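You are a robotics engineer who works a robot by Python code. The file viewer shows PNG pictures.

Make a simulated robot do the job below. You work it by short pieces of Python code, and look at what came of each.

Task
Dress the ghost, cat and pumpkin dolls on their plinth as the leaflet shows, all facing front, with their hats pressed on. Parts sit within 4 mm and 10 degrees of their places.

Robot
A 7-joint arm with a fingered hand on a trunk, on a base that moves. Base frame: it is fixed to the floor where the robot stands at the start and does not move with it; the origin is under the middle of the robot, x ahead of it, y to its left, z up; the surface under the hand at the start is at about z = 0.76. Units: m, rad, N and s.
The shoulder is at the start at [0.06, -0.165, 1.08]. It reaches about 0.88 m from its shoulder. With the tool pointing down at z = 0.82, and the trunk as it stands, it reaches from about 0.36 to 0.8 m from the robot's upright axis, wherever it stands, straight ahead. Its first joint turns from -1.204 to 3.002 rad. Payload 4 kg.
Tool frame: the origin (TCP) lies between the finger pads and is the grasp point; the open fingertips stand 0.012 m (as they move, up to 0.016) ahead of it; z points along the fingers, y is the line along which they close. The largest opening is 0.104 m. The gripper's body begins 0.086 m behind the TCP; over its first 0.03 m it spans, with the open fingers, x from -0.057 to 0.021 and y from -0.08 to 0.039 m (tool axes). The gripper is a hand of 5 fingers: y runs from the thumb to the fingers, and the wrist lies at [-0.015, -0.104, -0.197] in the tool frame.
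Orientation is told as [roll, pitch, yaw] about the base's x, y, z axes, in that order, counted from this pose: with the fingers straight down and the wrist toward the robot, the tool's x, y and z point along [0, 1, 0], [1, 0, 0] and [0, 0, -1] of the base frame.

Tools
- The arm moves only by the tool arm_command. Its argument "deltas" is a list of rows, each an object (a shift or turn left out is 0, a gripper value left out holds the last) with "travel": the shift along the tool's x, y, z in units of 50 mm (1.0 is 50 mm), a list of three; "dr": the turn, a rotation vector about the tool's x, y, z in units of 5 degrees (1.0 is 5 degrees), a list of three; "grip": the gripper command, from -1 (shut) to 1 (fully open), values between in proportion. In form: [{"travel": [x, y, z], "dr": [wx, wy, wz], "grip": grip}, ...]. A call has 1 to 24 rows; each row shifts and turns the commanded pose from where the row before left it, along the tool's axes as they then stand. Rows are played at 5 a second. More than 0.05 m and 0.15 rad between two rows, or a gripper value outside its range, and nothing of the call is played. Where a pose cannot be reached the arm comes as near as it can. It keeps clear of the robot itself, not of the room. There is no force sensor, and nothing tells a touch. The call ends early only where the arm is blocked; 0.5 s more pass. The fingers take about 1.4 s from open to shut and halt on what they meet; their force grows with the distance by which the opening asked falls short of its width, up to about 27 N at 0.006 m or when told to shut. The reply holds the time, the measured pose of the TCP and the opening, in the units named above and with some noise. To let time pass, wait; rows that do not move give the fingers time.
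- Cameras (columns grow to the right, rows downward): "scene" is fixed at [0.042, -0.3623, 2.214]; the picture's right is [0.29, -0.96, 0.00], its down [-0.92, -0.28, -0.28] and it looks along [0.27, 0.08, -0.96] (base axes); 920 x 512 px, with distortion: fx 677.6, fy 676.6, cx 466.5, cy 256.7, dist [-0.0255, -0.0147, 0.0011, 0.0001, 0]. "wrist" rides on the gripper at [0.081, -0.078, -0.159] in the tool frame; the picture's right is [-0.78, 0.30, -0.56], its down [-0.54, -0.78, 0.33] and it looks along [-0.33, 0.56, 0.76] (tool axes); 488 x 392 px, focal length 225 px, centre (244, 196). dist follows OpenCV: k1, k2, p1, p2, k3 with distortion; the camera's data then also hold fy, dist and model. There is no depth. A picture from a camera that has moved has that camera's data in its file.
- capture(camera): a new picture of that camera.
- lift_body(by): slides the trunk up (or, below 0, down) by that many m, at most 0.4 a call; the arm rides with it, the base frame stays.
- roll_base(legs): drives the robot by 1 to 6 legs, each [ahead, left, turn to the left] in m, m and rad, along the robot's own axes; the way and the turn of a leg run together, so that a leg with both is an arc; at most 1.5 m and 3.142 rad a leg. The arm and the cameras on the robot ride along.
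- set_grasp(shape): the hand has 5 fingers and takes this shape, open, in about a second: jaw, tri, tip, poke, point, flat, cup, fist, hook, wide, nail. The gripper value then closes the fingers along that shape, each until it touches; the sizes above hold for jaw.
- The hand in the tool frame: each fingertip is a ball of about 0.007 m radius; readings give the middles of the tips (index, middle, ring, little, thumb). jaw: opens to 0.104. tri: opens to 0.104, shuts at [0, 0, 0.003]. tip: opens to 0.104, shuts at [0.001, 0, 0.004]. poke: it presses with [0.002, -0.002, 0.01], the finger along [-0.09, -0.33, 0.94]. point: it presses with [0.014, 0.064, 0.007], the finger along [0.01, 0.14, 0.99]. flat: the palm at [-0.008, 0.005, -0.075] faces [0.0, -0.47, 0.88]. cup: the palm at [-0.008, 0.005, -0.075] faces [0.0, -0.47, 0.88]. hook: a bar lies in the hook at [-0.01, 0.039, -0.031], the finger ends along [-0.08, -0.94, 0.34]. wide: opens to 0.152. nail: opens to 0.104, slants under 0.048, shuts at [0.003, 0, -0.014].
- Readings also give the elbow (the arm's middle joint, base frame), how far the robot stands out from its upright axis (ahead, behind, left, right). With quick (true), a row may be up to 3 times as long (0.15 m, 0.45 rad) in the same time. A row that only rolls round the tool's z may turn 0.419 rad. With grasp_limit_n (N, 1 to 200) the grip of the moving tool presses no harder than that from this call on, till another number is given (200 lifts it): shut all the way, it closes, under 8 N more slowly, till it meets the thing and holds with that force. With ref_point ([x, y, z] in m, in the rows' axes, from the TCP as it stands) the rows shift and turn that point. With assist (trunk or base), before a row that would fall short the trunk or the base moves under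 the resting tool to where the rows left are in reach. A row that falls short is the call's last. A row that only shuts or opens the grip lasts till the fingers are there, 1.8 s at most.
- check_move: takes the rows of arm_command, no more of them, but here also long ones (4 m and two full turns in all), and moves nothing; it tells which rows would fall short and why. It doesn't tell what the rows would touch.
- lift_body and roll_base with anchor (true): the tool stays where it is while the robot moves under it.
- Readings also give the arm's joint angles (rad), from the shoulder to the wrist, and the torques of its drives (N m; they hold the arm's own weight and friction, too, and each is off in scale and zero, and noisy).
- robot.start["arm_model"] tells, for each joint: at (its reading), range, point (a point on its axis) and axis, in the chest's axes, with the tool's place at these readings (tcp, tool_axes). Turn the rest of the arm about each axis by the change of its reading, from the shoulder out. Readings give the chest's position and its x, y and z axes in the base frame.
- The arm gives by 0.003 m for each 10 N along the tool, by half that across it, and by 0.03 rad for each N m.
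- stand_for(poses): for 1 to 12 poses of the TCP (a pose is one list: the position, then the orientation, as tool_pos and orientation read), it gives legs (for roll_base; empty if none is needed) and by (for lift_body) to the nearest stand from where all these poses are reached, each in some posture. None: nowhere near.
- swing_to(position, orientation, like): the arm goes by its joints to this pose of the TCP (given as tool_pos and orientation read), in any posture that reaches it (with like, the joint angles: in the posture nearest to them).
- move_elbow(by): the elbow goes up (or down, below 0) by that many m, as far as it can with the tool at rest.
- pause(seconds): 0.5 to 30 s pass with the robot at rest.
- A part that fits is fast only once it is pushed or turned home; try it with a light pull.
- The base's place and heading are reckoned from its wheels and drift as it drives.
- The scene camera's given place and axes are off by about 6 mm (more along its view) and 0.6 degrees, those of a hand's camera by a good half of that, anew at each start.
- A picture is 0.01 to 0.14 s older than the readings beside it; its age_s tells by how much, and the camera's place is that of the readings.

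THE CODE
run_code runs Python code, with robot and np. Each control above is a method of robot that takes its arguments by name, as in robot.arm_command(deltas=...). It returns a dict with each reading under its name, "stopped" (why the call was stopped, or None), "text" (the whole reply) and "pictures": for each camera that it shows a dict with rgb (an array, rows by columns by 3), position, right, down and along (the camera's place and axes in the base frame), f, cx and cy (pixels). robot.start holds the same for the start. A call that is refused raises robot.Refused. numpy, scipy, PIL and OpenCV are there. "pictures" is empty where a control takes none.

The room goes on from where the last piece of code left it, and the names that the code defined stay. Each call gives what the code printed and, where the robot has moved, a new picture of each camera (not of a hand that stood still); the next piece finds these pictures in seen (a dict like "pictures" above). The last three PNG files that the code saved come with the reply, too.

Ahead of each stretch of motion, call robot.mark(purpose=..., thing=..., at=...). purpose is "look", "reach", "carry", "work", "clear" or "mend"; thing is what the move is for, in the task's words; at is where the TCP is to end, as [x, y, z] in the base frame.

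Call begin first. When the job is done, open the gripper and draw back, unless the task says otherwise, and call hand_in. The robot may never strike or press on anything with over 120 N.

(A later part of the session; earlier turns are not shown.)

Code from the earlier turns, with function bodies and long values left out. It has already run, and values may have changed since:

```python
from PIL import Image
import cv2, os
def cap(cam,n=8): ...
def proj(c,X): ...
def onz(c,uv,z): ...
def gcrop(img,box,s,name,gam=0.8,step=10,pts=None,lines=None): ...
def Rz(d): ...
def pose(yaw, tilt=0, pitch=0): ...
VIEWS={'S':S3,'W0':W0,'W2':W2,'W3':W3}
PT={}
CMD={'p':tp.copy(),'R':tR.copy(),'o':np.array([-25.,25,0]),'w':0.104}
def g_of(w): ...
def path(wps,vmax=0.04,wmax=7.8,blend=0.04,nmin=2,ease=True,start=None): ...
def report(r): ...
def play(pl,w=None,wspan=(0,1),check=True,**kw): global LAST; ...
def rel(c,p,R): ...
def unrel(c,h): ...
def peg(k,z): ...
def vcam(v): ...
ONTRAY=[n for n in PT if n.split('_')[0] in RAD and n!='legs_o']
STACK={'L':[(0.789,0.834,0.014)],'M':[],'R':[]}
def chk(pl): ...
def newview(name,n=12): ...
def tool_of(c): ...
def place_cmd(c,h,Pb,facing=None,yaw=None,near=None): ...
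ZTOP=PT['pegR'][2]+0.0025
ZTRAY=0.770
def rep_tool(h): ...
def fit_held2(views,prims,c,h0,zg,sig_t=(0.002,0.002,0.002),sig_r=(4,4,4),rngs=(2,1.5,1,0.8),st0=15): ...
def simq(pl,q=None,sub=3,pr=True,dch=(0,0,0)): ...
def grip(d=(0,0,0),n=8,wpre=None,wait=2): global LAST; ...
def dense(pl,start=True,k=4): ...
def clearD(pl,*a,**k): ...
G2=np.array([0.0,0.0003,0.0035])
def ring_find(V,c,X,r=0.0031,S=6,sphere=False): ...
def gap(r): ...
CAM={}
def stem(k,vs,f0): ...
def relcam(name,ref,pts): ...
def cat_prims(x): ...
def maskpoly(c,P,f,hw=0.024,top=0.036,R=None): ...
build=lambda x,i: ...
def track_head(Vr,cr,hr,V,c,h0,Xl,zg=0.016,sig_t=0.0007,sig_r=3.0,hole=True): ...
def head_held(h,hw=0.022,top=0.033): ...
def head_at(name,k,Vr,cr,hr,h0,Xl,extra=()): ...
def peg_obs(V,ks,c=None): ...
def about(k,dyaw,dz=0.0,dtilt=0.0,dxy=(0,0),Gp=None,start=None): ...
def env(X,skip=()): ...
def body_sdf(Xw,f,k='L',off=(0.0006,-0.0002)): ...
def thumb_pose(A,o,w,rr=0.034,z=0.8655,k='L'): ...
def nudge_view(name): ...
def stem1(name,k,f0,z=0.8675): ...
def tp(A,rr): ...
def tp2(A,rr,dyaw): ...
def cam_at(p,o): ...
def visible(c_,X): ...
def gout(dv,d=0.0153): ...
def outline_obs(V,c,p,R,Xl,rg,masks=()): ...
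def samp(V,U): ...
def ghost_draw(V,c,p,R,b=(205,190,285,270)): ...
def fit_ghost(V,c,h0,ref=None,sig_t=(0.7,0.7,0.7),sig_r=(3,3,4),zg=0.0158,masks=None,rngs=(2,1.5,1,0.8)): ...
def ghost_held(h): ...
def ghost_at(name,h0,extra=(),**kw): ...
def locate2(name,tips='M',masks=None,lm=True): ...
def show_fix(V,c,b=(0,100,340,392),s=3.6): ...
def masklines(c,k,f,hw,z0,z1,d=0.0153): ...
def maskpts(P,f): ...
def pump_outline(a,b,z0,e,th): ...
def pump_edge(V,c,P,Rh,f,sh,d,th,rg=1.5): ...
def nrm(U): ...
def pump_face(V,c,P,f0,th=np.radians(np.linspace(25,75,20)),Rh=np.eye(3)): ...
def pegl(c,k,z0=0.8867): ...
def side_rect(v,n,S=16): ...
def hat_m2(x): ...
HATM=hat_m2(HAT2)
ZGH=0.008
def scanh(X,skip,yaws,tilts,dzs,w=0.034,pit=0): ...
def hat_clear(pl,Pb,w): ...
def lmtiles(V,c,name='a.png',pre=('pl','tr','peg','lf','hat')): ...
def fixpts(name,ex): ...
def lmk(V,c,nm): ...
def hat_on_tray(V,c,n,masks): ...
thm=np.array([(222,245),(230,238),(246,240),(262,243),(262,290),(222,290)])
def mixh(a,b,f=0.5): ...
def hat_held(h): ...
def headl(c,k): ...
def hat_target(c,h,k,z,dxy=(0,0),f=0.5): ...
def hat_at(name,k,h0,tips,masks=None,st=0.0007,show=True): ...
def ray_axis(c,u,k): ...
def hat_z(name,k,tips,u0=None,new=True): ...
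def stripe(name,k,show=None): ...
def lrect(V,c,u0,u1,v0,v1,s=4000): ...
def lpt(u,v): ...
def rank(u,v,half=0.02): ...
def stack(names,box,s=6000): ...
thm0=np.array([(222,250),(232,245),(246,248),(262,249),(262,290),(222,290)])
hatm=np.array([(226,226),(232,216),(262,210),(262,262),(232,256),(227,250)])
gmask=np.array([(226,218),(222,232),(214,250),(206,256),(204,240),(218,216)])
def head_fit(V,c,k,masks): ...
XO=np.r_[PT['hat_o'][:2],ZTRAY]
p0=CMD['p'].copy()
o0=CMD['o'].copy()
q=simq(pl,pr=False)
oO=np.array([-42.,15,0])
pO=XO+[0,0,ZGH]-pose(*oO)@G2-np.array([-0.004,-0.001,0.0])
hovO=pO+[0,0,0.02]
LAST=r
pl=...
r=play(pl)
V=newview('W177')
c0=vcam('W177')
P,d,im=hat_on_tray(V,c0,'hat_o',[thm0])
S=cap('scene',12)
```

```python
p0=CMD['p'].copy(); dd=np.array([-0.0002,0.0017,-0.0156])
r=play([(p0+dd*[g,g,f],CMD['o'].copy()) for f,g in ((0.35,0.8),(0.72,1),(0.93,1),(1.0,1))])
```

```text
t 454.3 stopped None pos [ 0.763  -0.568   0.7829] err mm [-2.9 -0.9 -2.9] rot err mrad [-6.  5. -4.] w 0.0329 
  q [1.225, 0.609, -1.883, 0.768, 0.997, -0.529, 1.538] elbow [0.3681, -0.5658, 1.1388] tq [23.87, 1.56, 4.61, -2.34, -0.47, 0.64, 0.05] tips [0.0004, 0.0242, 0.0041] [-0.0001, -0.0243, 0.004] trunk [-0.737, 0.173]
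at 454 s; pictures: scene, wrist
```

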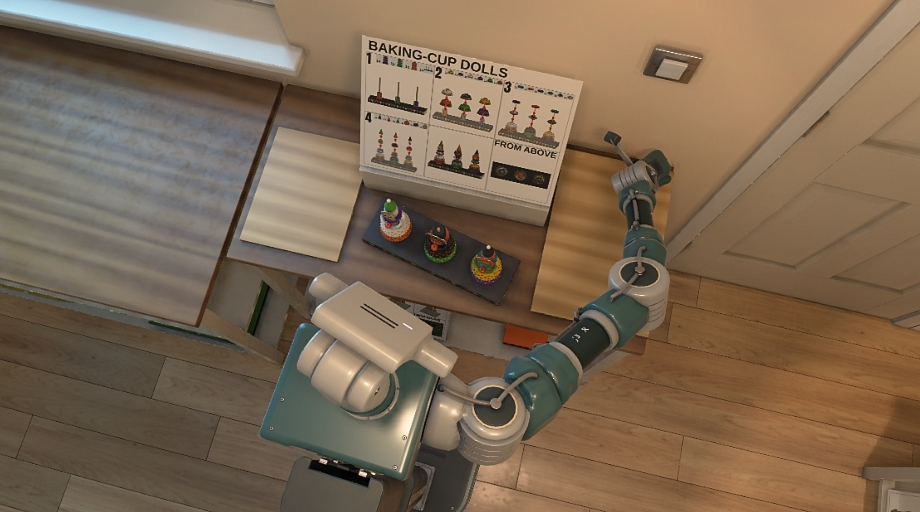

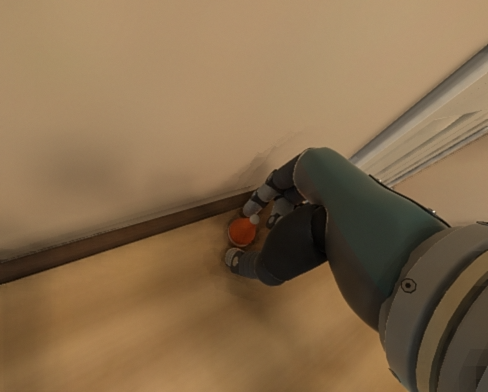

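```python
V=newview('W178'); c=vcam('W178'); CAM['W178']=c; print('vcam tool-cmd',(tool_of(c)[0]-CMD['p'])*1e3,'pinch height',(tool_of(c)[0]+tool_of(c)[1]@G2)[2]-0.77)
P,d,im=hat_on_tray(V,c,'hat_o',[np.array([(222,249),(232,244),(246,247),(262,248),(262,290),(222,290)])])
u=ring_find(V,c,P+[0,0,0.0378],0.0039,2.5,True); Xp=onz(c,u,0.8078); pt,Rt=tool_of(c); print(u,Xp,'along/across by pompom on z',((Xp-pt-Rt@G2)@Rz(CMD['o'][0])*1e3).round(2))
Image.fromarray(np.hstack([im,gcrop(V['rgbf']*1.4,(210,195,290,275),8,None,gam=0.7)])).save('a.png')
```

```text
vcam tool-cmd [-3.0192 -2.0484 -2.1925] pinch height 0.010200542491503595
shift [-0.62  4.56  7.62] sd [0.17 0.36 0.68] along/across/z [-3.65  1.99  5.42]
[254.0139 219.0059] [ 0.7641 -0.5689  0.8078] along/across by pompom on z [ 0.45  0.07 27.6 ]
at 454 s; pictures: a.png
```

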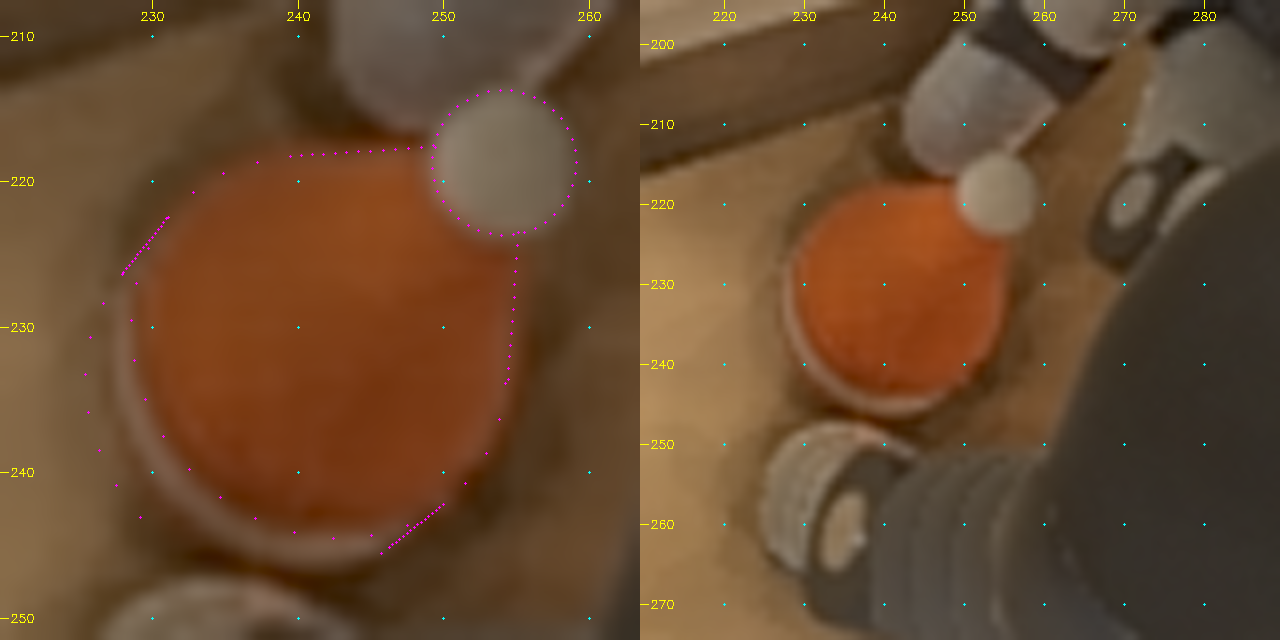

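```python
r=grip((0.0002,-0.0001,-0.0016),4)
```

```text
t 456.0 stopped None pos [ 0.7648 -0.5701  0.7821] err mm [-1.3 -2.9 -2.1] rot err mrad [-6.  5. -4.] w 0.0163 
  q [1.222, 0.606, -1.881, 0.761, 0.998, -0.525, 1.536] elbow [0.3638, -0.5636, 1.1396] tq [24.09, 2.07, 4.33, -1.75, -0.22, 0.44, -0.04] tips [-0.0009, 0.0154, 0.0044] [-0.0007, -0.0178, 0.0029] trunk [-0.737, 0.173]
at 456 s; pictures: scene, wrist
```

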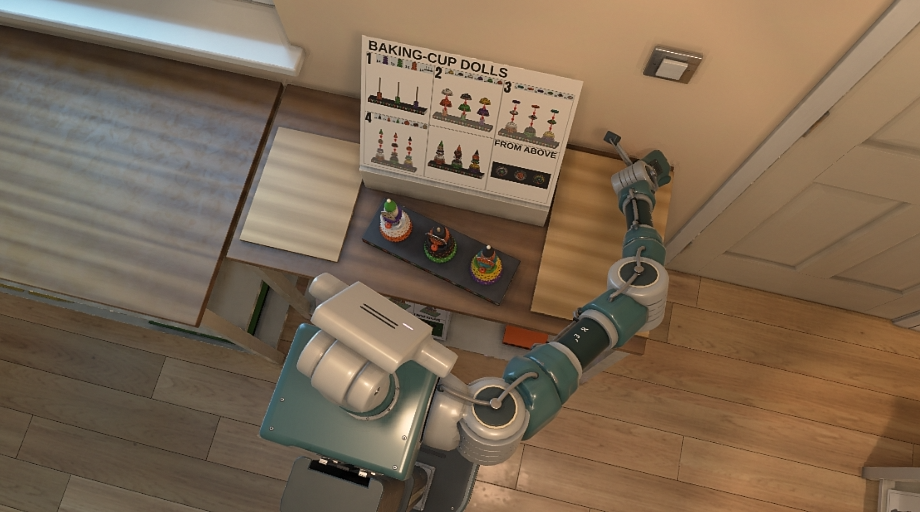

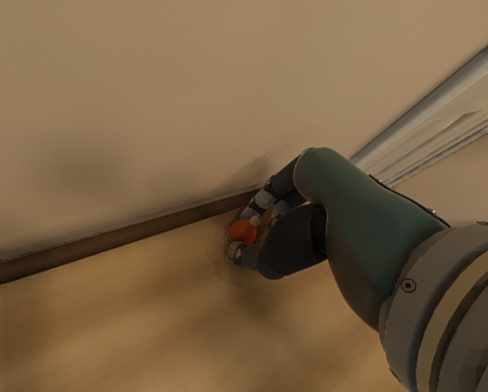

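```python
V=newview('W179'); c=vcam('W179'); CAM['W179']=c; print('vcam tool-cmd',(tool_of(c)[0]-CMD['p'])*1e3,'pinch height',(tool_of(c)[0]+tool_of(c)[1]@G2)[2]-0.77)
u=ring_find(V,c,Xp,0.0039,2.5,True); Xp2=onz(c,u,0.8078); pt,Rt=tool_of(c); print(u,Xp2,'along/across by pompom on z',((Xp2-pt-Rt@G2)@Rz(CMD['o'][0])*1e3).round(2)); print(LAST['fingertips'],gap(LAST))
Image.fromarray(np.hstack([gcrop(v['rgbf']*g_,(220,200,275,265),10,None,gam=0.65) for v,g_ in ((VIEWS['W155'],1),(VIEWS['W168'],1),(V,1.4))])).save('a.png')
```

```text
vcam tool-cmd [-4.3074 -0.7264 -3.0093] pinch height 0.007783454557436675
[254.2284 215.0394] [ 0.7654 -0.5679  0.8078] along/across by pompom on z [ 2.41  1.5  30.02]
[[-0.0009, 0.0154, 0.0044], [-0.009, -0.0031, -0.0532], [-0.0258, -0.0064, -0.0614], [-0.0364, -0.0075, -0.0674], [-0.0007, -0.0178, 0.0029]] 0.0192
at 456 s; pictures: a.png
```

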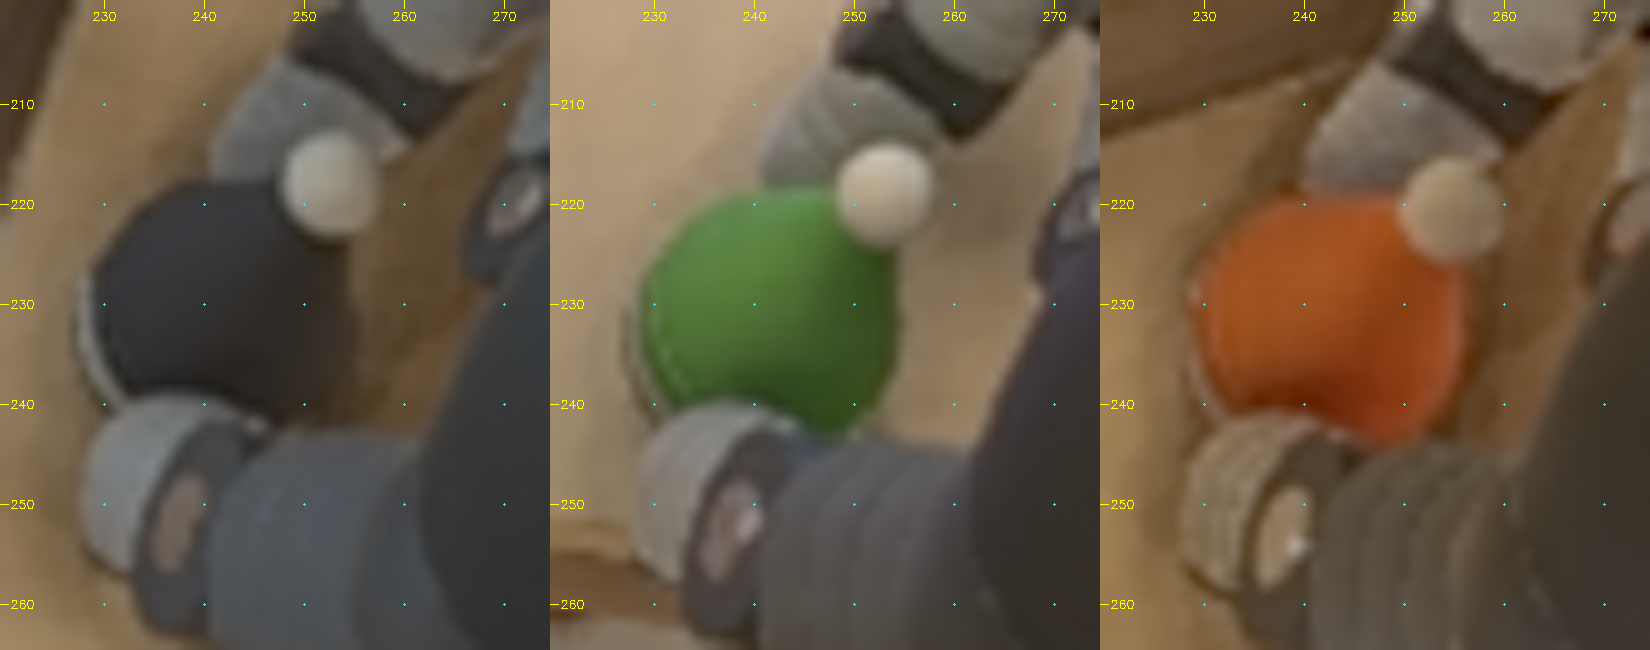

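```python
Xp2=onz(c,np.array([254.6,220.5]),0.8078+0.0003); print(((Xp2-pt-Rt@G2)@Rz(CMD['o'][0])*1e3).round(2))
hO=rel(c,Xp2-[0,0,0.0378],np.eye(3)); rep_tool(hO)
pM,oM=place_cmd(c,hO,peg('M',ZTOP+0.011),yaw=80.3); print(pM,oM)
robot.mark(purpose='carry',thing='orange hat',at=[float(x) for x in pM-[0,0,0.019]])
p0=CMD['p'].copy()
r=play([(p0+np.array(d_),CMD['o'].copy()) for d_ in ((0,0,0.004),(-0.002,0,0.013),(-0.011,0.002,0.027),(-0.024,0.005,0.04))])
```

```text
[-2.08 -0.04 30.32]
axis point nearest the pinch [-0.  -2.1 -0. ] at height 7.5 axis in tool [ 0.2511 -0.0006 -0.968 ] side axis in tool [ 0.7152 -0.6737  0.186 ]
[ 0.4552 -0.195   0.9485] [80.3    14.5444  0.038 ]
t 457.4 stopped None pos [ 0.7398 -0.5624  0.8226] err mm [-2.3 -0.2 -1.6] rot err mrad [-9.  5. -8.] w 0.0163 
  q [1.337, 0.754, -1.932, 1.079, 0.869, -0.646, 1.709] elbow [0.349, -0.6038, 1.1737] tq [22.55, 1.46, 5.79, -1.12, -0.41, 0.43, -0.04] tips [-0.0009, 0.0154, 0.0044] [-0.0008, -0.0188, 0.0032] trunk [-0.737, 0.173]
at 457 s; pictures: scene, wrist
```

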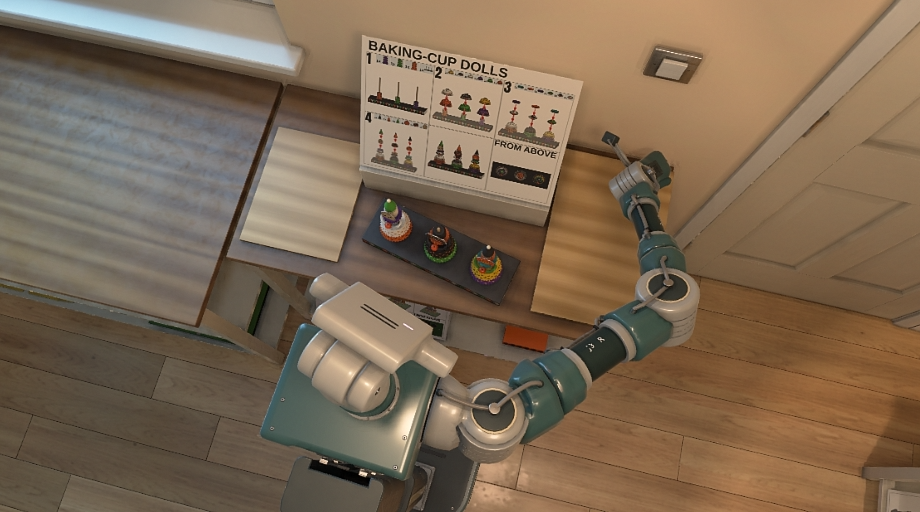

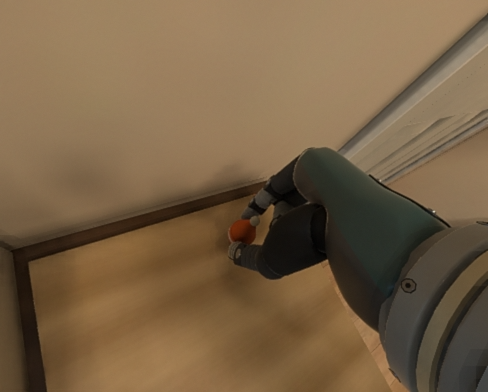

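```python
V=newview('W180'); c=vcam('W180')
h1,im=fit_held2([(V,c,[thm])],HATM,c,hO,0.008,sig_t=(0.0005,0.0005,0.0003),sig_r=(4,4,0.01),rngs=(1.5,1,0.8))
rep_tool(h1); print(LAST['fingertips'],gap(LAST))
Image.fromarray(np.hstack([im,gcrop(V['rgbf']*1.3,(210,195,290,275),8,None,gam=0.7)])).save('a.png'); ONTRAY.remove('hat_o')
pM,oM=place_cmd(c,hO,peg('M',ZTOP+0.011),yaw=80.3); pM=pM+[-0.0003,-0.0003,0.0028]; print(pM,oM)
plc=path([((0.545,-0.48,0.945),(22,10,0)),((0.47,-0.32,1.0),(68,13,0)),(pM+[0.0,-0.012,0.022],oM),(pM+[0,0,0.008],oM),(pM,oM)],vmax=0.038,blend=0.04)
q=simq(plc,pr=False)
for (p,o),qq in zip(plc,q): print(p.round(3),o.round(1),qq.round(2))
clearD(plc,0.02,held=hat_held(hO),thr=0.035); chk(plc+[(pM-[0,0,0.03],oM)])
```

```text
held shift mm [ 0.03 -0.62  0.11] rot deg [-1.98 -0.3  -0.  ] sd [0.14 0.21 0.33] [0.34 0.29 0.01] res 0.12
  axis [-0.0068  0.0352  0.9994] facing 0.0 bottom [ 0.7379 -0.5618  0.8127]
axis point nearest the pinch [-0.5 -1.6 -0.1] at height 7.3 axis in tool [ 0.2722 -0.0278 -0.9618] side axis in tool [ 0.7062 -0.6732  0.2193]
[[-0.0009, 0.0154, 0.0044], [-0.008, -0.0036, -0.055], [-0.0244, -0.0061, -0.0621], [-0.0356, -0.0065, -0.0675], [-0.0008, -0.0188, 0.0032]] 0.0202
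[ 0.4549 -0.1953  0.9513] [80.3    14.5444  0.038 ]
[ 0.73  -0.557  0.832] [-38.1  14.7   0. ] [ 1.36  0.8  -1.94  1.15  0.88 -0.61  1.65]
[ 0.706 -0.547  0.846] [-30.3  14.1   0. ] [ 1.41  0.89 -1.97  1.29  0.88 -0.58  1.55]
[ 0.682 -0.537  0.861] [-22.5  13.5   0. ] [ 1.46  0.97 -2.    1.42  0.91 -0.54  1.42]
[ 0.658 -0.527  0.876] [-14.8  12.9   0. ] [ 1.52  1.04 -2.03  1.52  0.97 -0.51  1.26]
[ 0.634 -0.517  0.89 ] [-7.  12.3  0. ] [ 1.58  1.1  -2.07  1.61  1.06 -0.48  1.07]
[ 0.61  -0.507  0.905] [ 0.8 11.7  0. ] [ 1.64  1.16 -2.1   1.7   1.18 -0.47  0.85]
[ 0.586 -0.497  0.92 ] [ 8.6 11.   0. ] [ 1.68  1.22 -2.1   1.77  1.32 -0.48  0.6 ]
[ 0.563 -0.486  0.934] [16.4 10.5  0. ] [ 1.71  1.27 -2.09  1.84  1.46 -0.52  0.37]
[ 0.544 -0.469  0.946] [24.2 10.4  0. ] [ 1.73  1.3  -2.07  1.89  1.58 -0.56  0.17]
[ 0.529 -0.445  0.957] [32.  10.6  0. ] [ 1.73  1.29 -2.04  1.92  1.69 -0.6   0.01]
[ 0.516 -0.418  0.966] [39.7 11.2  0. ] [ 1.73  1.26 -2.02  1.95  1.78 -0.64 -0.11]
[ 0.503 -0.391  0.976] [47.5 11.7  0. ] [ 1.72  1.22 -1.99  1.97  1.86 -0.69 -0.22]
[ 0.491 -0.364  0.985] [55.3 12.2  0. ] [ 1.72  1.17 -1.96  1.98  1.93 -0.73 -0.31]
[ 0.478 -0.335  0.993] [63.1 12.7  0. ] [ 1.71  1.11 -1.93  1.99  1.99 -0.78 -0.39]
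[ 0.468 -0.299  0.994] [70.  13.3  0. ] [ 1.7   1.01 -1.91  1.99  2.02 -0.79 -0.42]
[ 0.462 -0.262  0.986] [74.3 13.8  0. ] [ 1.67  0.9  -1.9   1.97  2.02 -0.77 -0.42]
[ 0.457 -0.226  0.977] [78.2 14.3  0. ] [ 1.64  0.79 -1.9   1.94  2.01 -0.75 -0.41]
[ 0.455 -0.199  0.964] [80.3 14.5  0. ] [ 1.61  0.7  -1.9   1.9   2.   -0.72 -0.4 ]
[ 0.455 -0.195  0.951] [80.3 14.5  0. ] [ 1.59  0.69 -1.91  1.89  1.98 -0.7  -0.4 ]
clearance mm: [(12, 'pegM', 'held', 76), (21, 'maskM', 'held', 76), (24, 'dollM', 'held', 76), (25, 'dollR', 'ttip', 62), (30, 'wall', 'index', 0)]
20 rows: every row is in reach
at 457 s; pictures: scene, wrist, a.png
```

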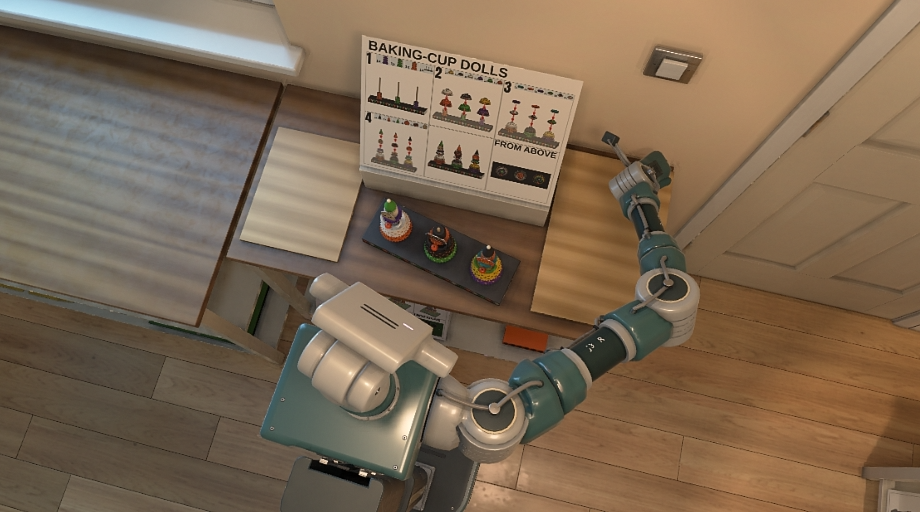

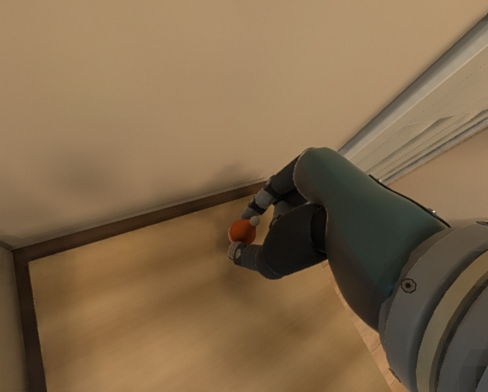

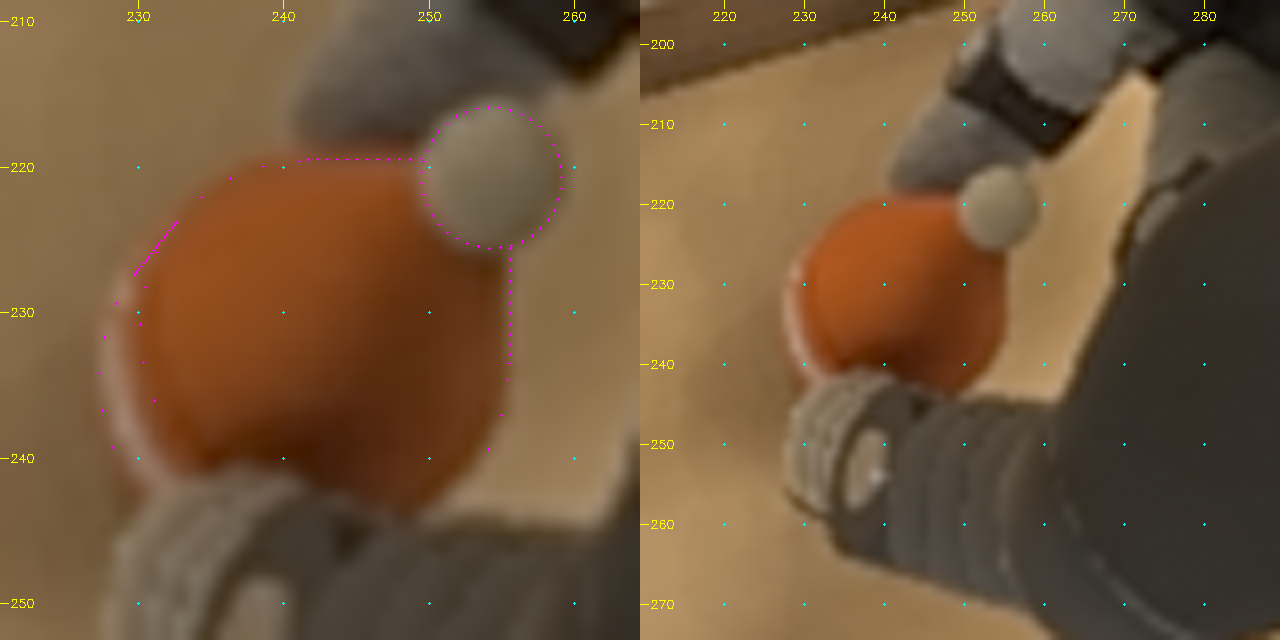

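```python
hO1=mixh(hO,h1,0.5)
r=play(plc)
```

```text
t 462.3 stopped None pos [ 0.4553 -0.1934  0.9473] err mm [ 0.4  1.9 -4. ] rot err mrad [-2.  4. -8.] w 0.0166 
  q [1.592, 0.667, -1.929, 1.88, 1.976, -0.682, -0.389] elbow [0.3754, -0.5811, 1.2431] tq [19.19, 0.15, 7.76, 1.01, 0.57, 0.78, -0.02] tips [-0.0009, 0.0154, 0.0044] [0.0003, -0.0187, 0.0029] trunk [-0.737, 0.173]
at 462 s; pictures: scene, wrist
```

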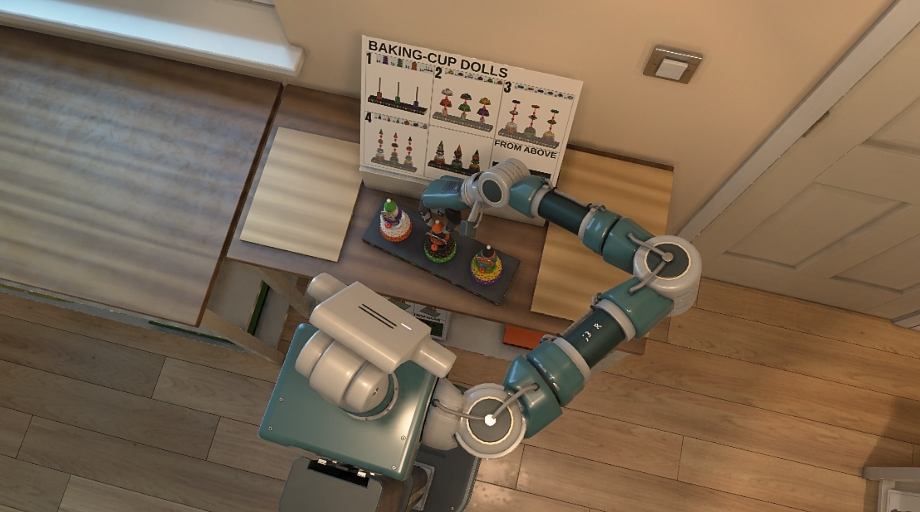

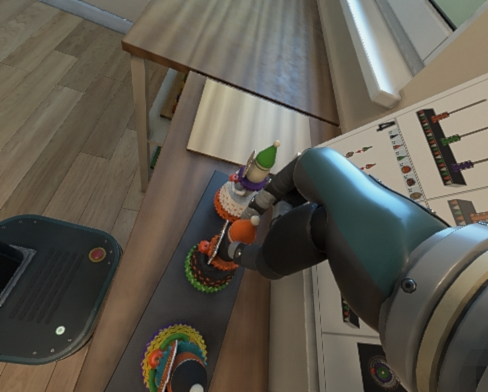

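```python
V=newview('W181'); Image.fromarray(cv2.resize(V['rgb'],None,fx=2,fy=2,interpolation=cv2.INTER_CUBIC)).save('a.png')
c=locate3('W181',tips='')
h2,im=fit_held2([(V,c,[thm])],HATM,c,hO1,0.0075,sig_t=(0.0005,0.0005,0.0003),sig_r=(3,3,0.01),rngs=(1.5,1,0.8)); rep_tool(h2)
p_,R_=unrel(c,h2); print('entry minus peg top',((p_-peg('M',ZTOP))*1e3).round(2))
x,im3=head_fit(V,c,'M',[hatm,gmask])
Image.fromarray(np.hstack([im,gcrop(V['rgbf'],(195,200,275,280),8,None,gam=0.6,lines=headl(c,'M'),step=0),im3])).save('b.png')
```

```text
edge pts 71 pts 6 [[-0.1, -0.2], [0.0, 0.1], [0.1, 0.0], [-0.1, -0.1], [-0.0, -0.0], [0.0, 0.0]] corr [-0.8  0.6 -1.3 -1.6 -3.6 -4.5] tool-cmd [-1.7  0.3 -4.8]
held shift mm [-0.37  0.86 -0.05] rot deg [ 0.17  1.2  -0.  ] sd [0.15 0.23 0.3 ] [0.4  0.31 0.01] res 0.15
  axis [ 0.0102 -0.0073  0.9999] facing 122.0 bottom [ 0.4519 -0.1956  0.9356]
axis point nearest the pinch [ 0.2 -1.1  0.1] at height 7.5 axis in tool [ 0.2412 -0.0135 -0.9704] side axis in tool [ 0.7149 -0.6737  0.1871]
entry minus peg top [-2.17  1.05  9.  ]
head offset [-0.39  0.57] [0.18 0.19]
at 462 s; pictures: a.png, b.png
```

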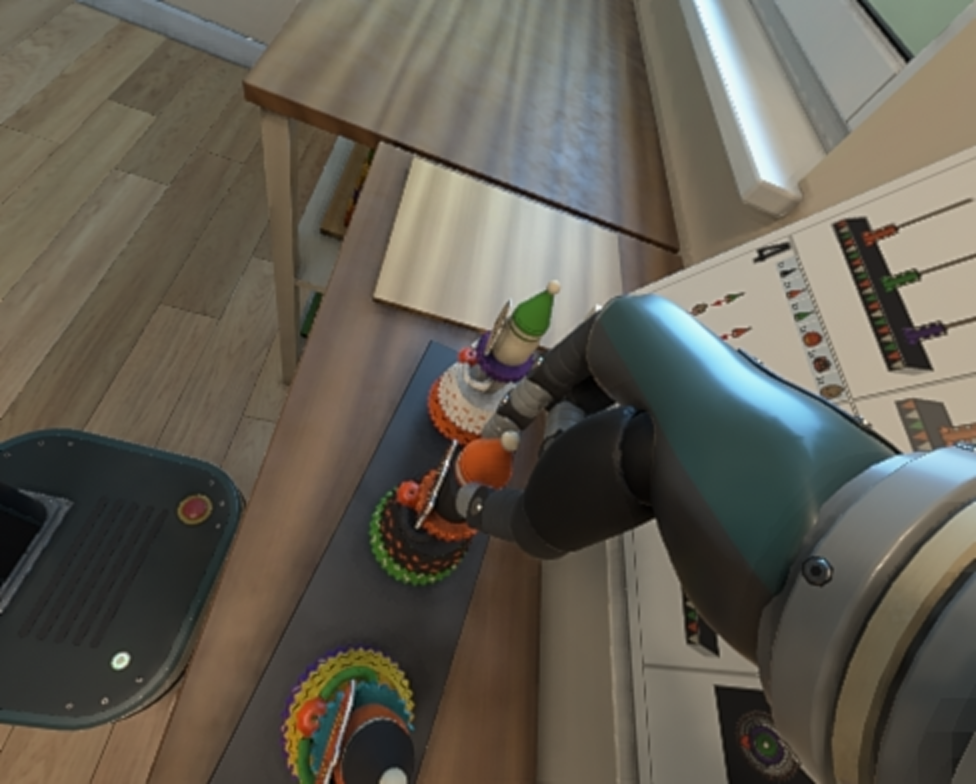

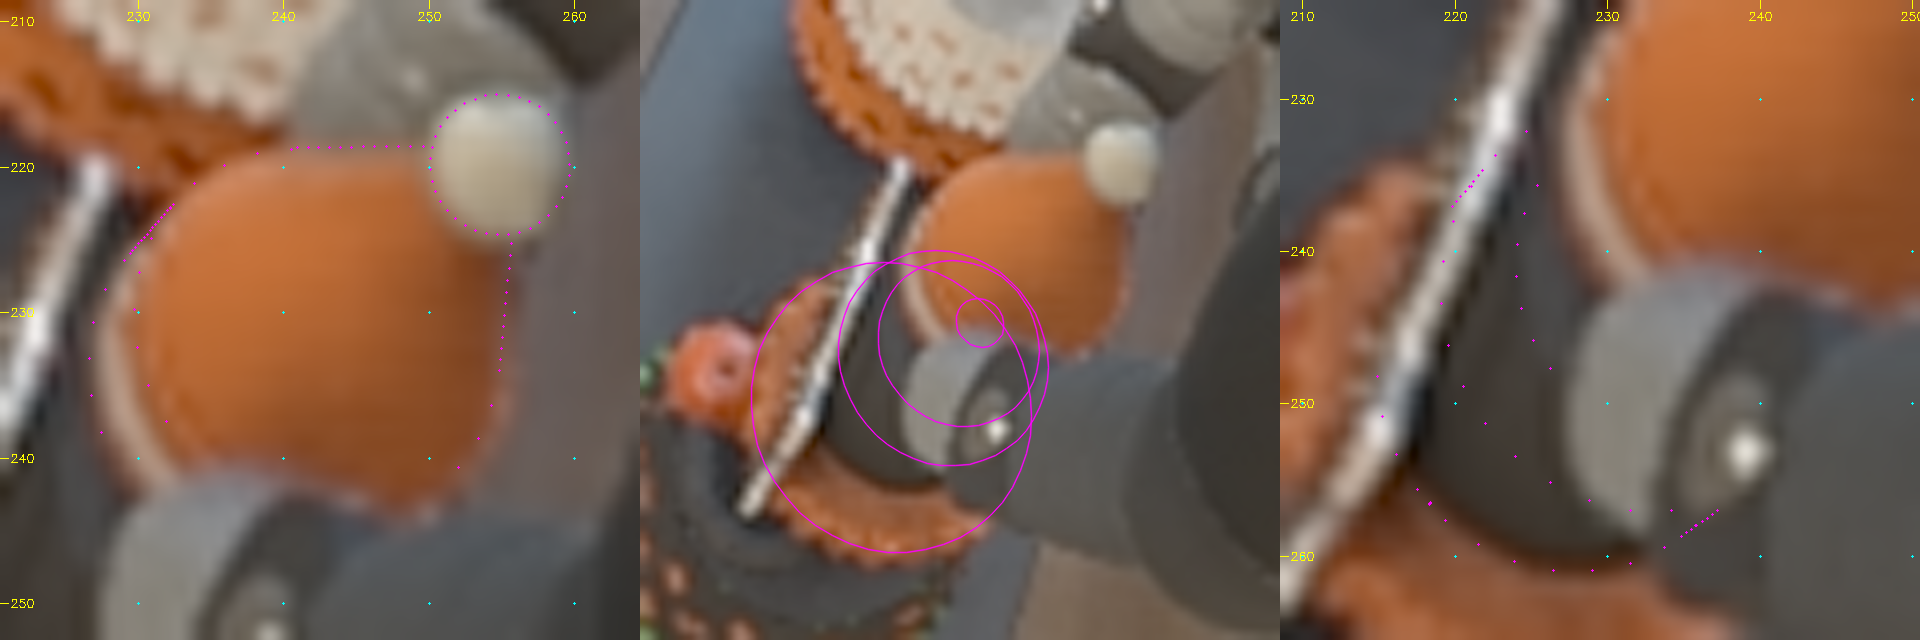

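```python
pa,oa=hat_target(c,h2,'M',ZTOP,dxy=(-0.0001,0.0002),f=0.3); print((pa-CMD['p'])*1e3,oa-CMD['o']); hO2=h2
r=play([(pa+[0,0,z_],oa) for z_ in (0.0055,0.003,0.0017)])
```

```text
[ 2.0039 -0.7977 -8.9937] [-0.0241 -0.1931  0.0965]
t 463.2 stopped None pos [ 0.4569 -0.1942  0.9406] err mm [ 0.   1.9 -3.4] rot err mrad [-2.  8. -9.] w 0.0166 
  q [1.574, 0.663, -1.929, 1.864, 1.974, -0.679, -0.401] elbow [0.3768, -0.5784, 1.2357] tq [19.37, -0.5, 7.59, 0.93, 0.47, 0.91, -0.01] tips [-0.0009, 0.0154, 0.0044] [0.0003, -0.0187, 0.0029] trunk [-0.737, 0.173]
at 463 s; pictures: scene, wrist
```

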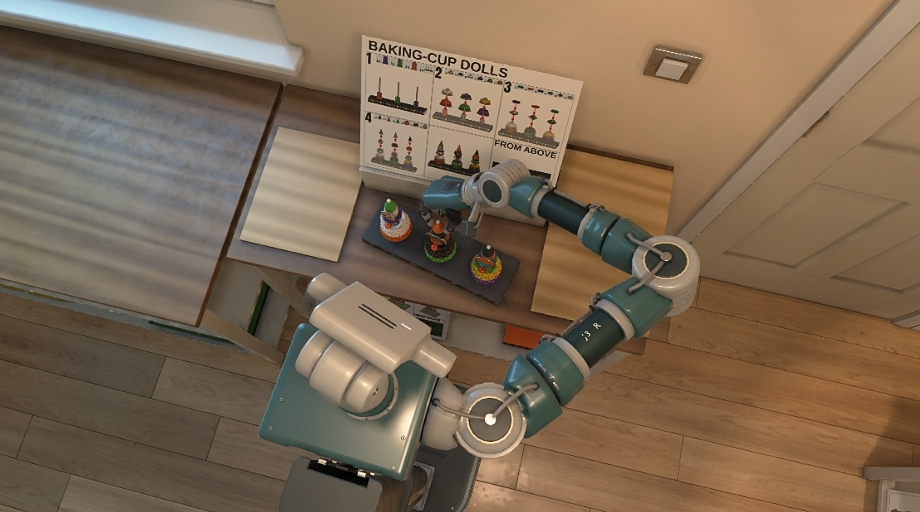

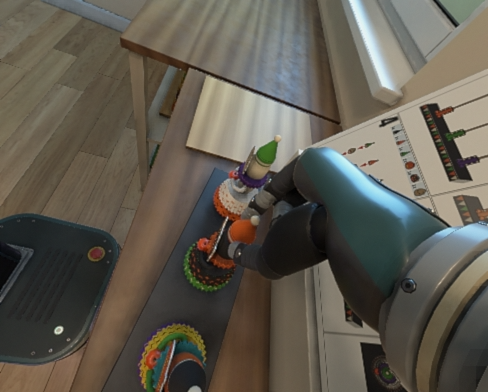

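```python
V,c,h3=hat_at('W182','M',hO2,'',st=0.0003); x,im=head_fit(V,c,'M',[hatm,gmask,np.array([(212,262),(212,250),(226,222),(229,224),(216,258)])]); Image.fromarray(im).save('a.png')
for k in 'L':
    u=ring_find(V,c,peg(k,0.9563),0.0039,3,True); print(k,u-proj(c,peg(k,0.9563)),ray_axis(c,u,k))
```

```text
edge pts 69 pts 6 [[-0.1, -0.0], [0.0, 0.0], [-0.0, 0.0], [0.1, -0.2], [-0.1, 0.0], [-0.0, 0.1]] corr [-0.2  0.2 -1.2 -1.3 -2.8 -1.1] tool-cmd [-0.9  0.3 -4.7]
held shift mm [-0.23 -0.69 -0.18] rot deg [-1.36  0.61  0.  ] sd [0.15 0.26 0.39] [0.4  0.3  0.01] res 0.21
  axis [0.0212 0.0139 0.9997] facing 122.1 bottom [ 0.4544 -0.1972  0.9282]
axis point nearest the pinch [ 0.3 -1.8  0.1] at height 7.7 axis in tool [ 0.2352  0.0118 -0.9719] side axis in tool [ 0.7203 -0.6735  0.1661]
entry minus peg top [ 0.33 -0.58  1.64] above head 12.23 pompom px [254.57 219.83]
head offset [-0.67  0.12] [0.26 0.27]
L [-0.2  0.7] (np.float64(0.9553802645426649), np.float64(-0.00025098170854952114))
at 463 s; pictures: b.png, a.png
```

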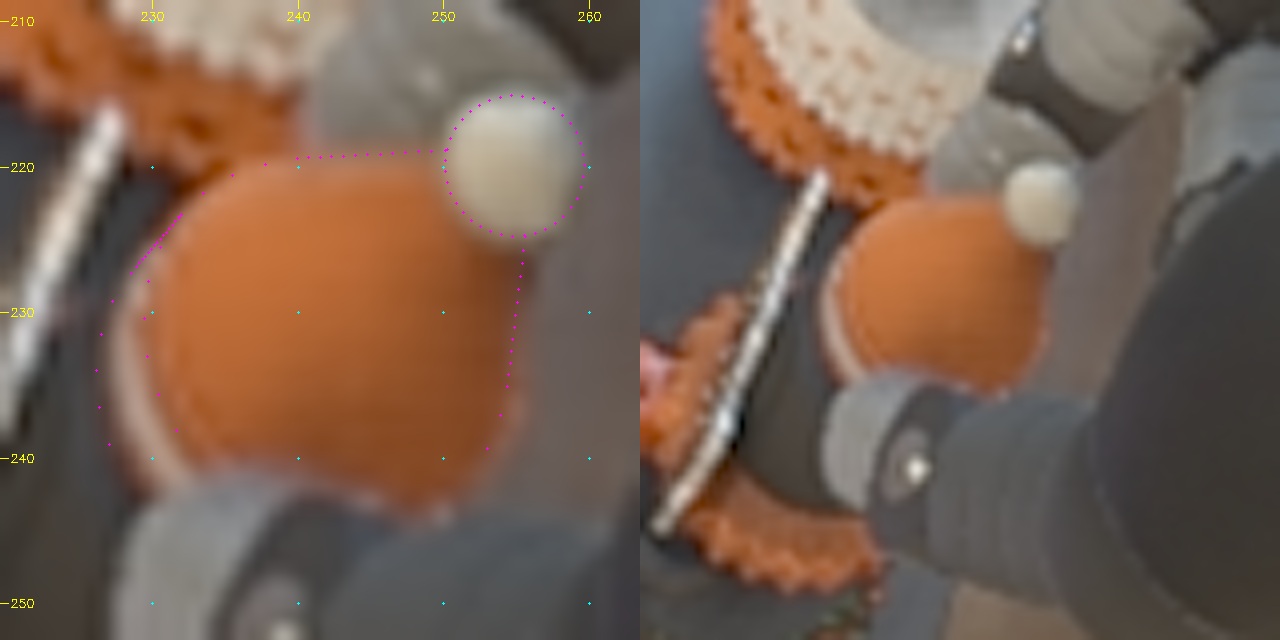

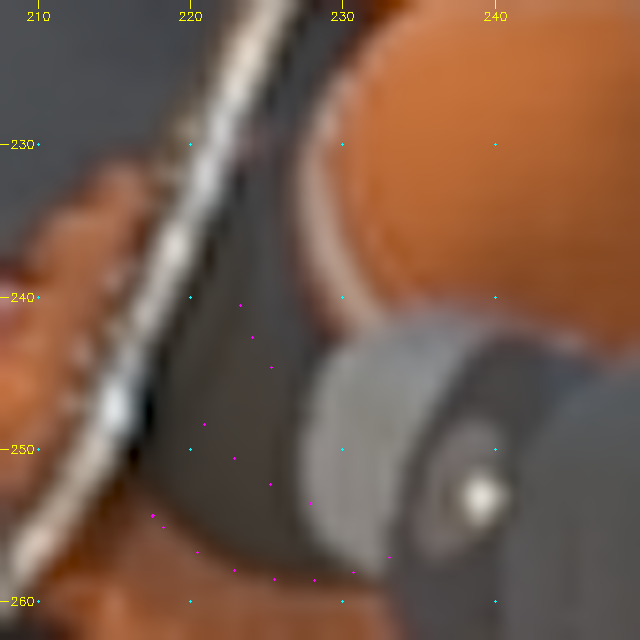

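```python
p0=CMD['p'].copy(); hO3=mixh(hO2,h3,0.5)
r=play([(p0+[-0.0002,0.0,-z],CMD['o'].copy()) for z in (0.002,0.0043,0.0065)])
```

```text
t 464.3 stopped None pos [ 0.4582 -0.195   0.9341] err mm [ 1.5  1.1 -3.4] rot err mrad [-2.  8. -9.] w 0.0166 
  q [1.562, 0.661, -1.93, 1.859, 1.969, -0.674, -0.41] elbow [0.3774, -0.5798, 1.2331] tq [19.46, -0.32, 7.84, 0.47, 0.38, 0.7, -0.09] tips [-0.0009, 0.0154, 0.0044] [0.0003, -0.0187, 0.0029] trunk [-0.737, 0.173]
at 464 s; pictures: scene, wrist
```

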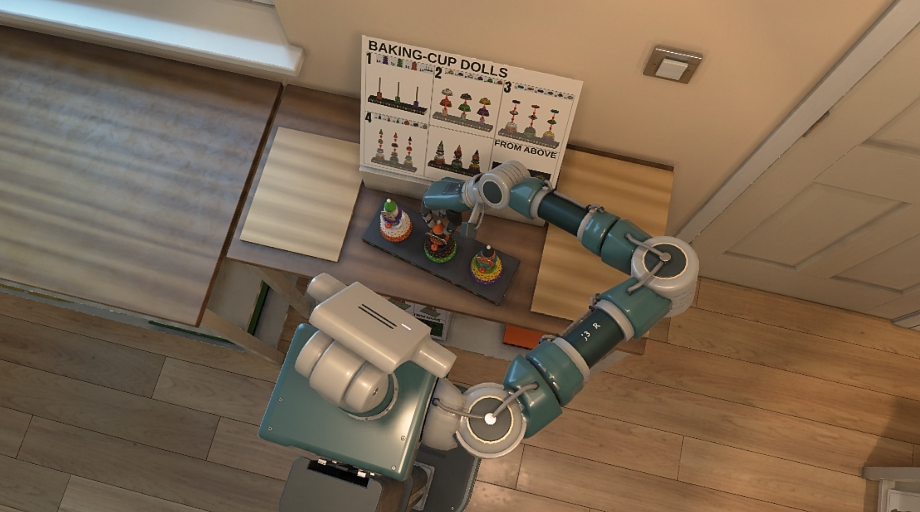

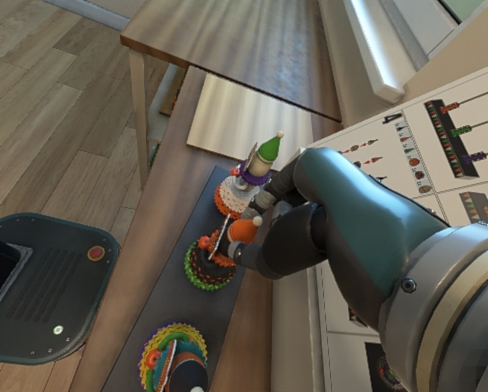

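```python
V,c,h4=hat_at('W183','M',hO3,'',st=0.0003); print(ray_axis(c,ring_find(V,c,unrel(c,h4)[0]+unrel(c,h4)[1][:,2]*0.0378,0.0039,2.5,True),'M'))
```

```text
edge pts 69 pts 5 [[-0.2, -0.2], [0.1, 0.1], [0.2, 0.0], [-0.1, -0.0], [-0.1, -0.0]] corr [-0.9 -0.3 -0.7  0.6 -2.7 -5.7] tool-cmd [-0.8  0.6 -3.8]
held shift mm [0.03 0.42 0.79] rot deg [ 1.67  3.07 -0.  ] sd [0.2  0.35 0.73] [0.34 0.31 0.01] res 0.19
  axis [ 0.0695 -0.0254  0.9973] facing 121.9 bottom [ 0.454  -0.1958  0.9235]
axis point nearest the pinch [ 0.4 -1.   0.1] at height 6.8 axis in tool [ 0.1815 -0.0198 -0.9832] side axis in tool [ 0.7235 -0.6744  0.1472]
entry minus peg top [-0.04  0.84 -3.05] above head 7.54 pompom px [257.2  220.54]
(np.float64(0.9636995500242194), np.float64(-0.0021723824253689177))
at 464 s; pictures: b.png
```

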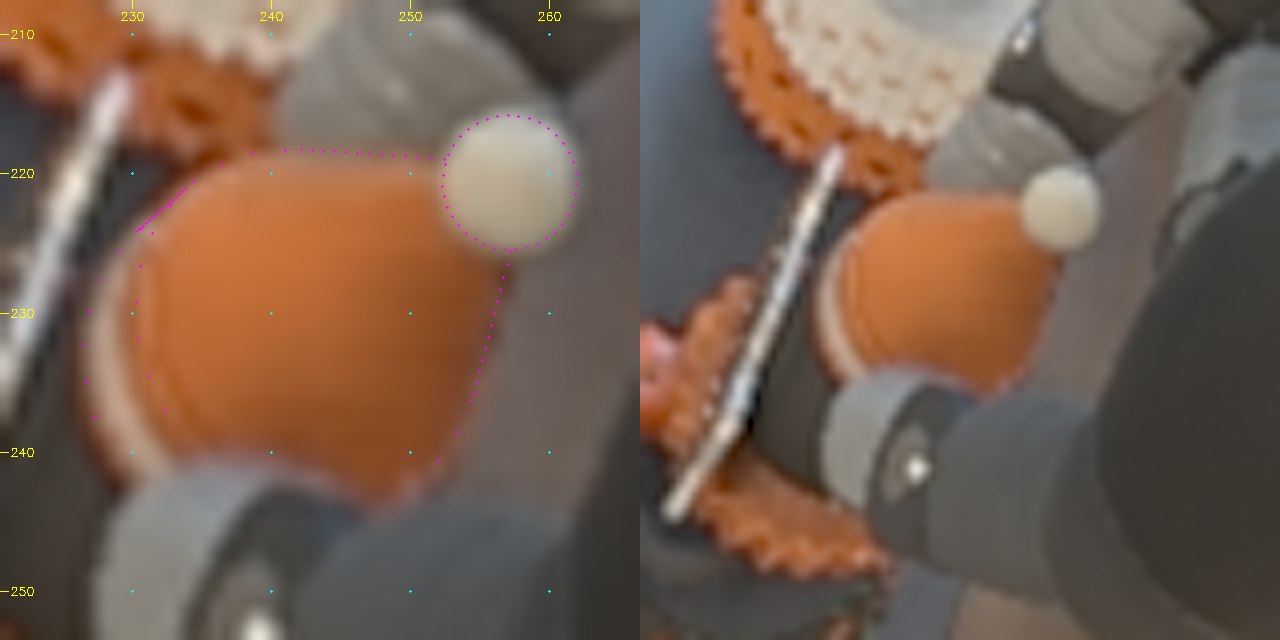

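```python
p0=CMD['p'].copy()
r=play([(p0+np.array(d_)*1e-3,CMD['o'].copy()) for d_ in ((-0.7,0.1,-1),(-0.8,0.1,-2.5))])
```

```text
t 464.9 stopped None pos [ 0.4561 -0.1944  0.9322] err mm [ 0.2  1.6 -2.8] rot err mrad [-2.  8. -9.] w 0.0166 
  q [1.557, 0.661, -1.932, 1.859, 1.962, -0.67, -0.41] elbow [0.3784, -0.5794, 1.2326] tq [19.07, -0.01, 7.07, 1.49, 0.22, 0.88, 0.03] tips [-0.0009, 0.0154, 0.0044] [0.0003, -0.0187, 0.0029] trunk [-0.737, 0.173]
at 465 s; pictures: scene, wrist
```

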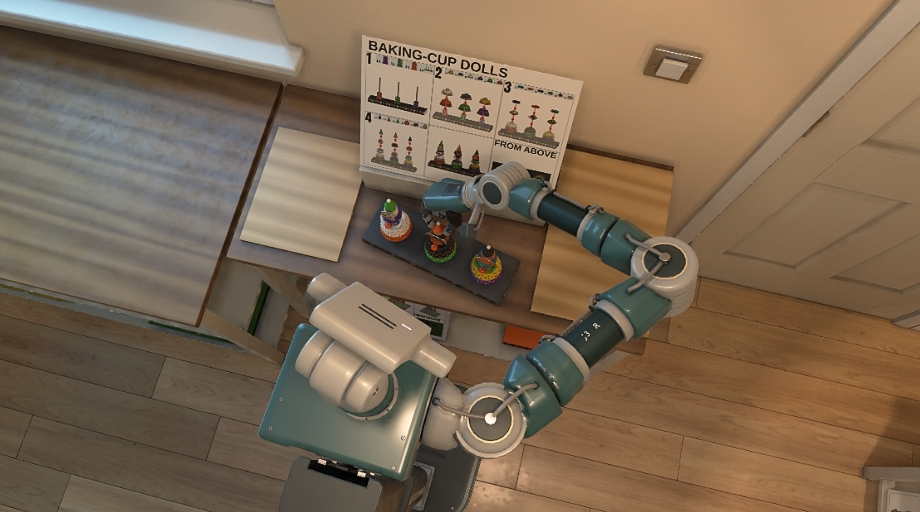

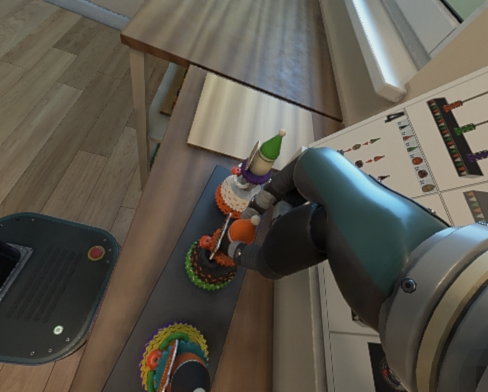

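```python
V,c,h5=hat_at('W184','M',h4,'',st=0.0003); print(ray_axis(c,ring_find(V,c,unrel(c,h5)[0]+unrel(c,h5)[1][:,2]*0.0378,0.0039,2.5,True),'M'))
```

```text
edge pts 70 pts 6 [[-0.0, -0.1], [0.0, 0.1], [0.1, 0.0], [-0.0, -0.1], [-0.1, 0.1], [-0.0, -0.0]] corr [-0.1 -0.1 -2.  -1.2 -3.  -2.4] tool-cmd [-0.5 -0.2 -4.3]
held shift mm [-0.16 -0.21 -0.18] rot deg [-1.15 -2.96  0.  ] sd [0.14 0.22 0.36] [0.36 0.29 0.01] res 0.18
  axis [ 0.0184 -0.0065  0.9998] facing 122.1 bottom [ 0.4537 -0.1969  0.9203]
axis point nearest the pinch [ 0.5 -1.3  0.1] at height 6.9 axis in tool [ 0.2347 -0.0093 -0.972 ] side axis in tool [ 0.7166 -0.6739  0.1795]
entry minus peg top [-0.33 -0.29 -6.28] above head 4.31 pompom px [255.06 219.65]
(np.float64(0.9577248072665823), np.float64(-0.0006011548920027933))
at 465 s; pictures: b.png
```

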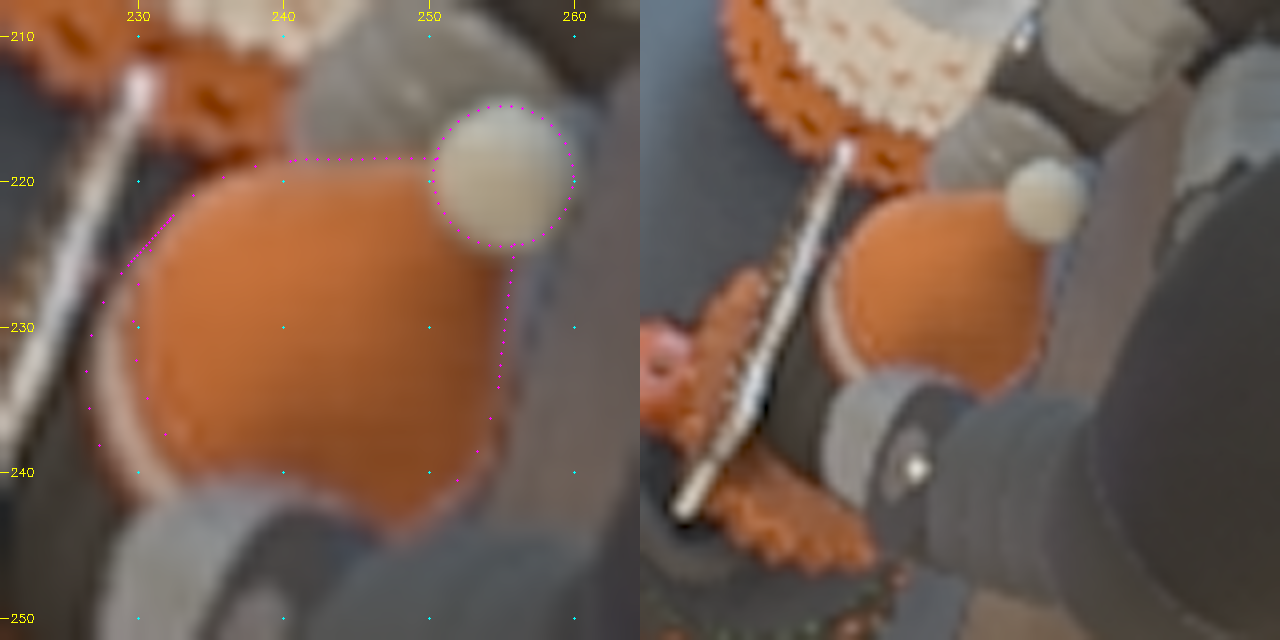

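```python
p0=CMD['p'].copy()
robot.mark(purpose='work',thing='orange hat',at=[float(x) for x in p0+[0,0,-0.009]])
r=play([(p0+np.array(d_)*1e-3,CMD['o'].copy()) for d_ in ((0,0,-1.8),(-0.2,-0.2,-4.2),(-0.5,-0.5,-6.8),(-0.8,-0.7,-9))],grasp_limit_n=15)
```

```text
t 465.9 stopped None pos [ 0.4566 -0.195   0.9298] err mm [1.5 1.7 3.8] rot err mrad [ -1.   2. -10.] w 0.0143 
  q [1.55, 0.658, -1.932, 1.854, 1.951, -0.663, -0.408] elbow [0.3757, -0.58, 1.2317] tq [14.53, 0.08, 2.41, 0.34, -0.8, -0.06, -0.21] tips [-0.0002, 0.0154, 0.0035] [0.0, -0.0171, 0.0033] trunk [-0.737, 0.173]
at 466 s; pictures: scene, wrist
```

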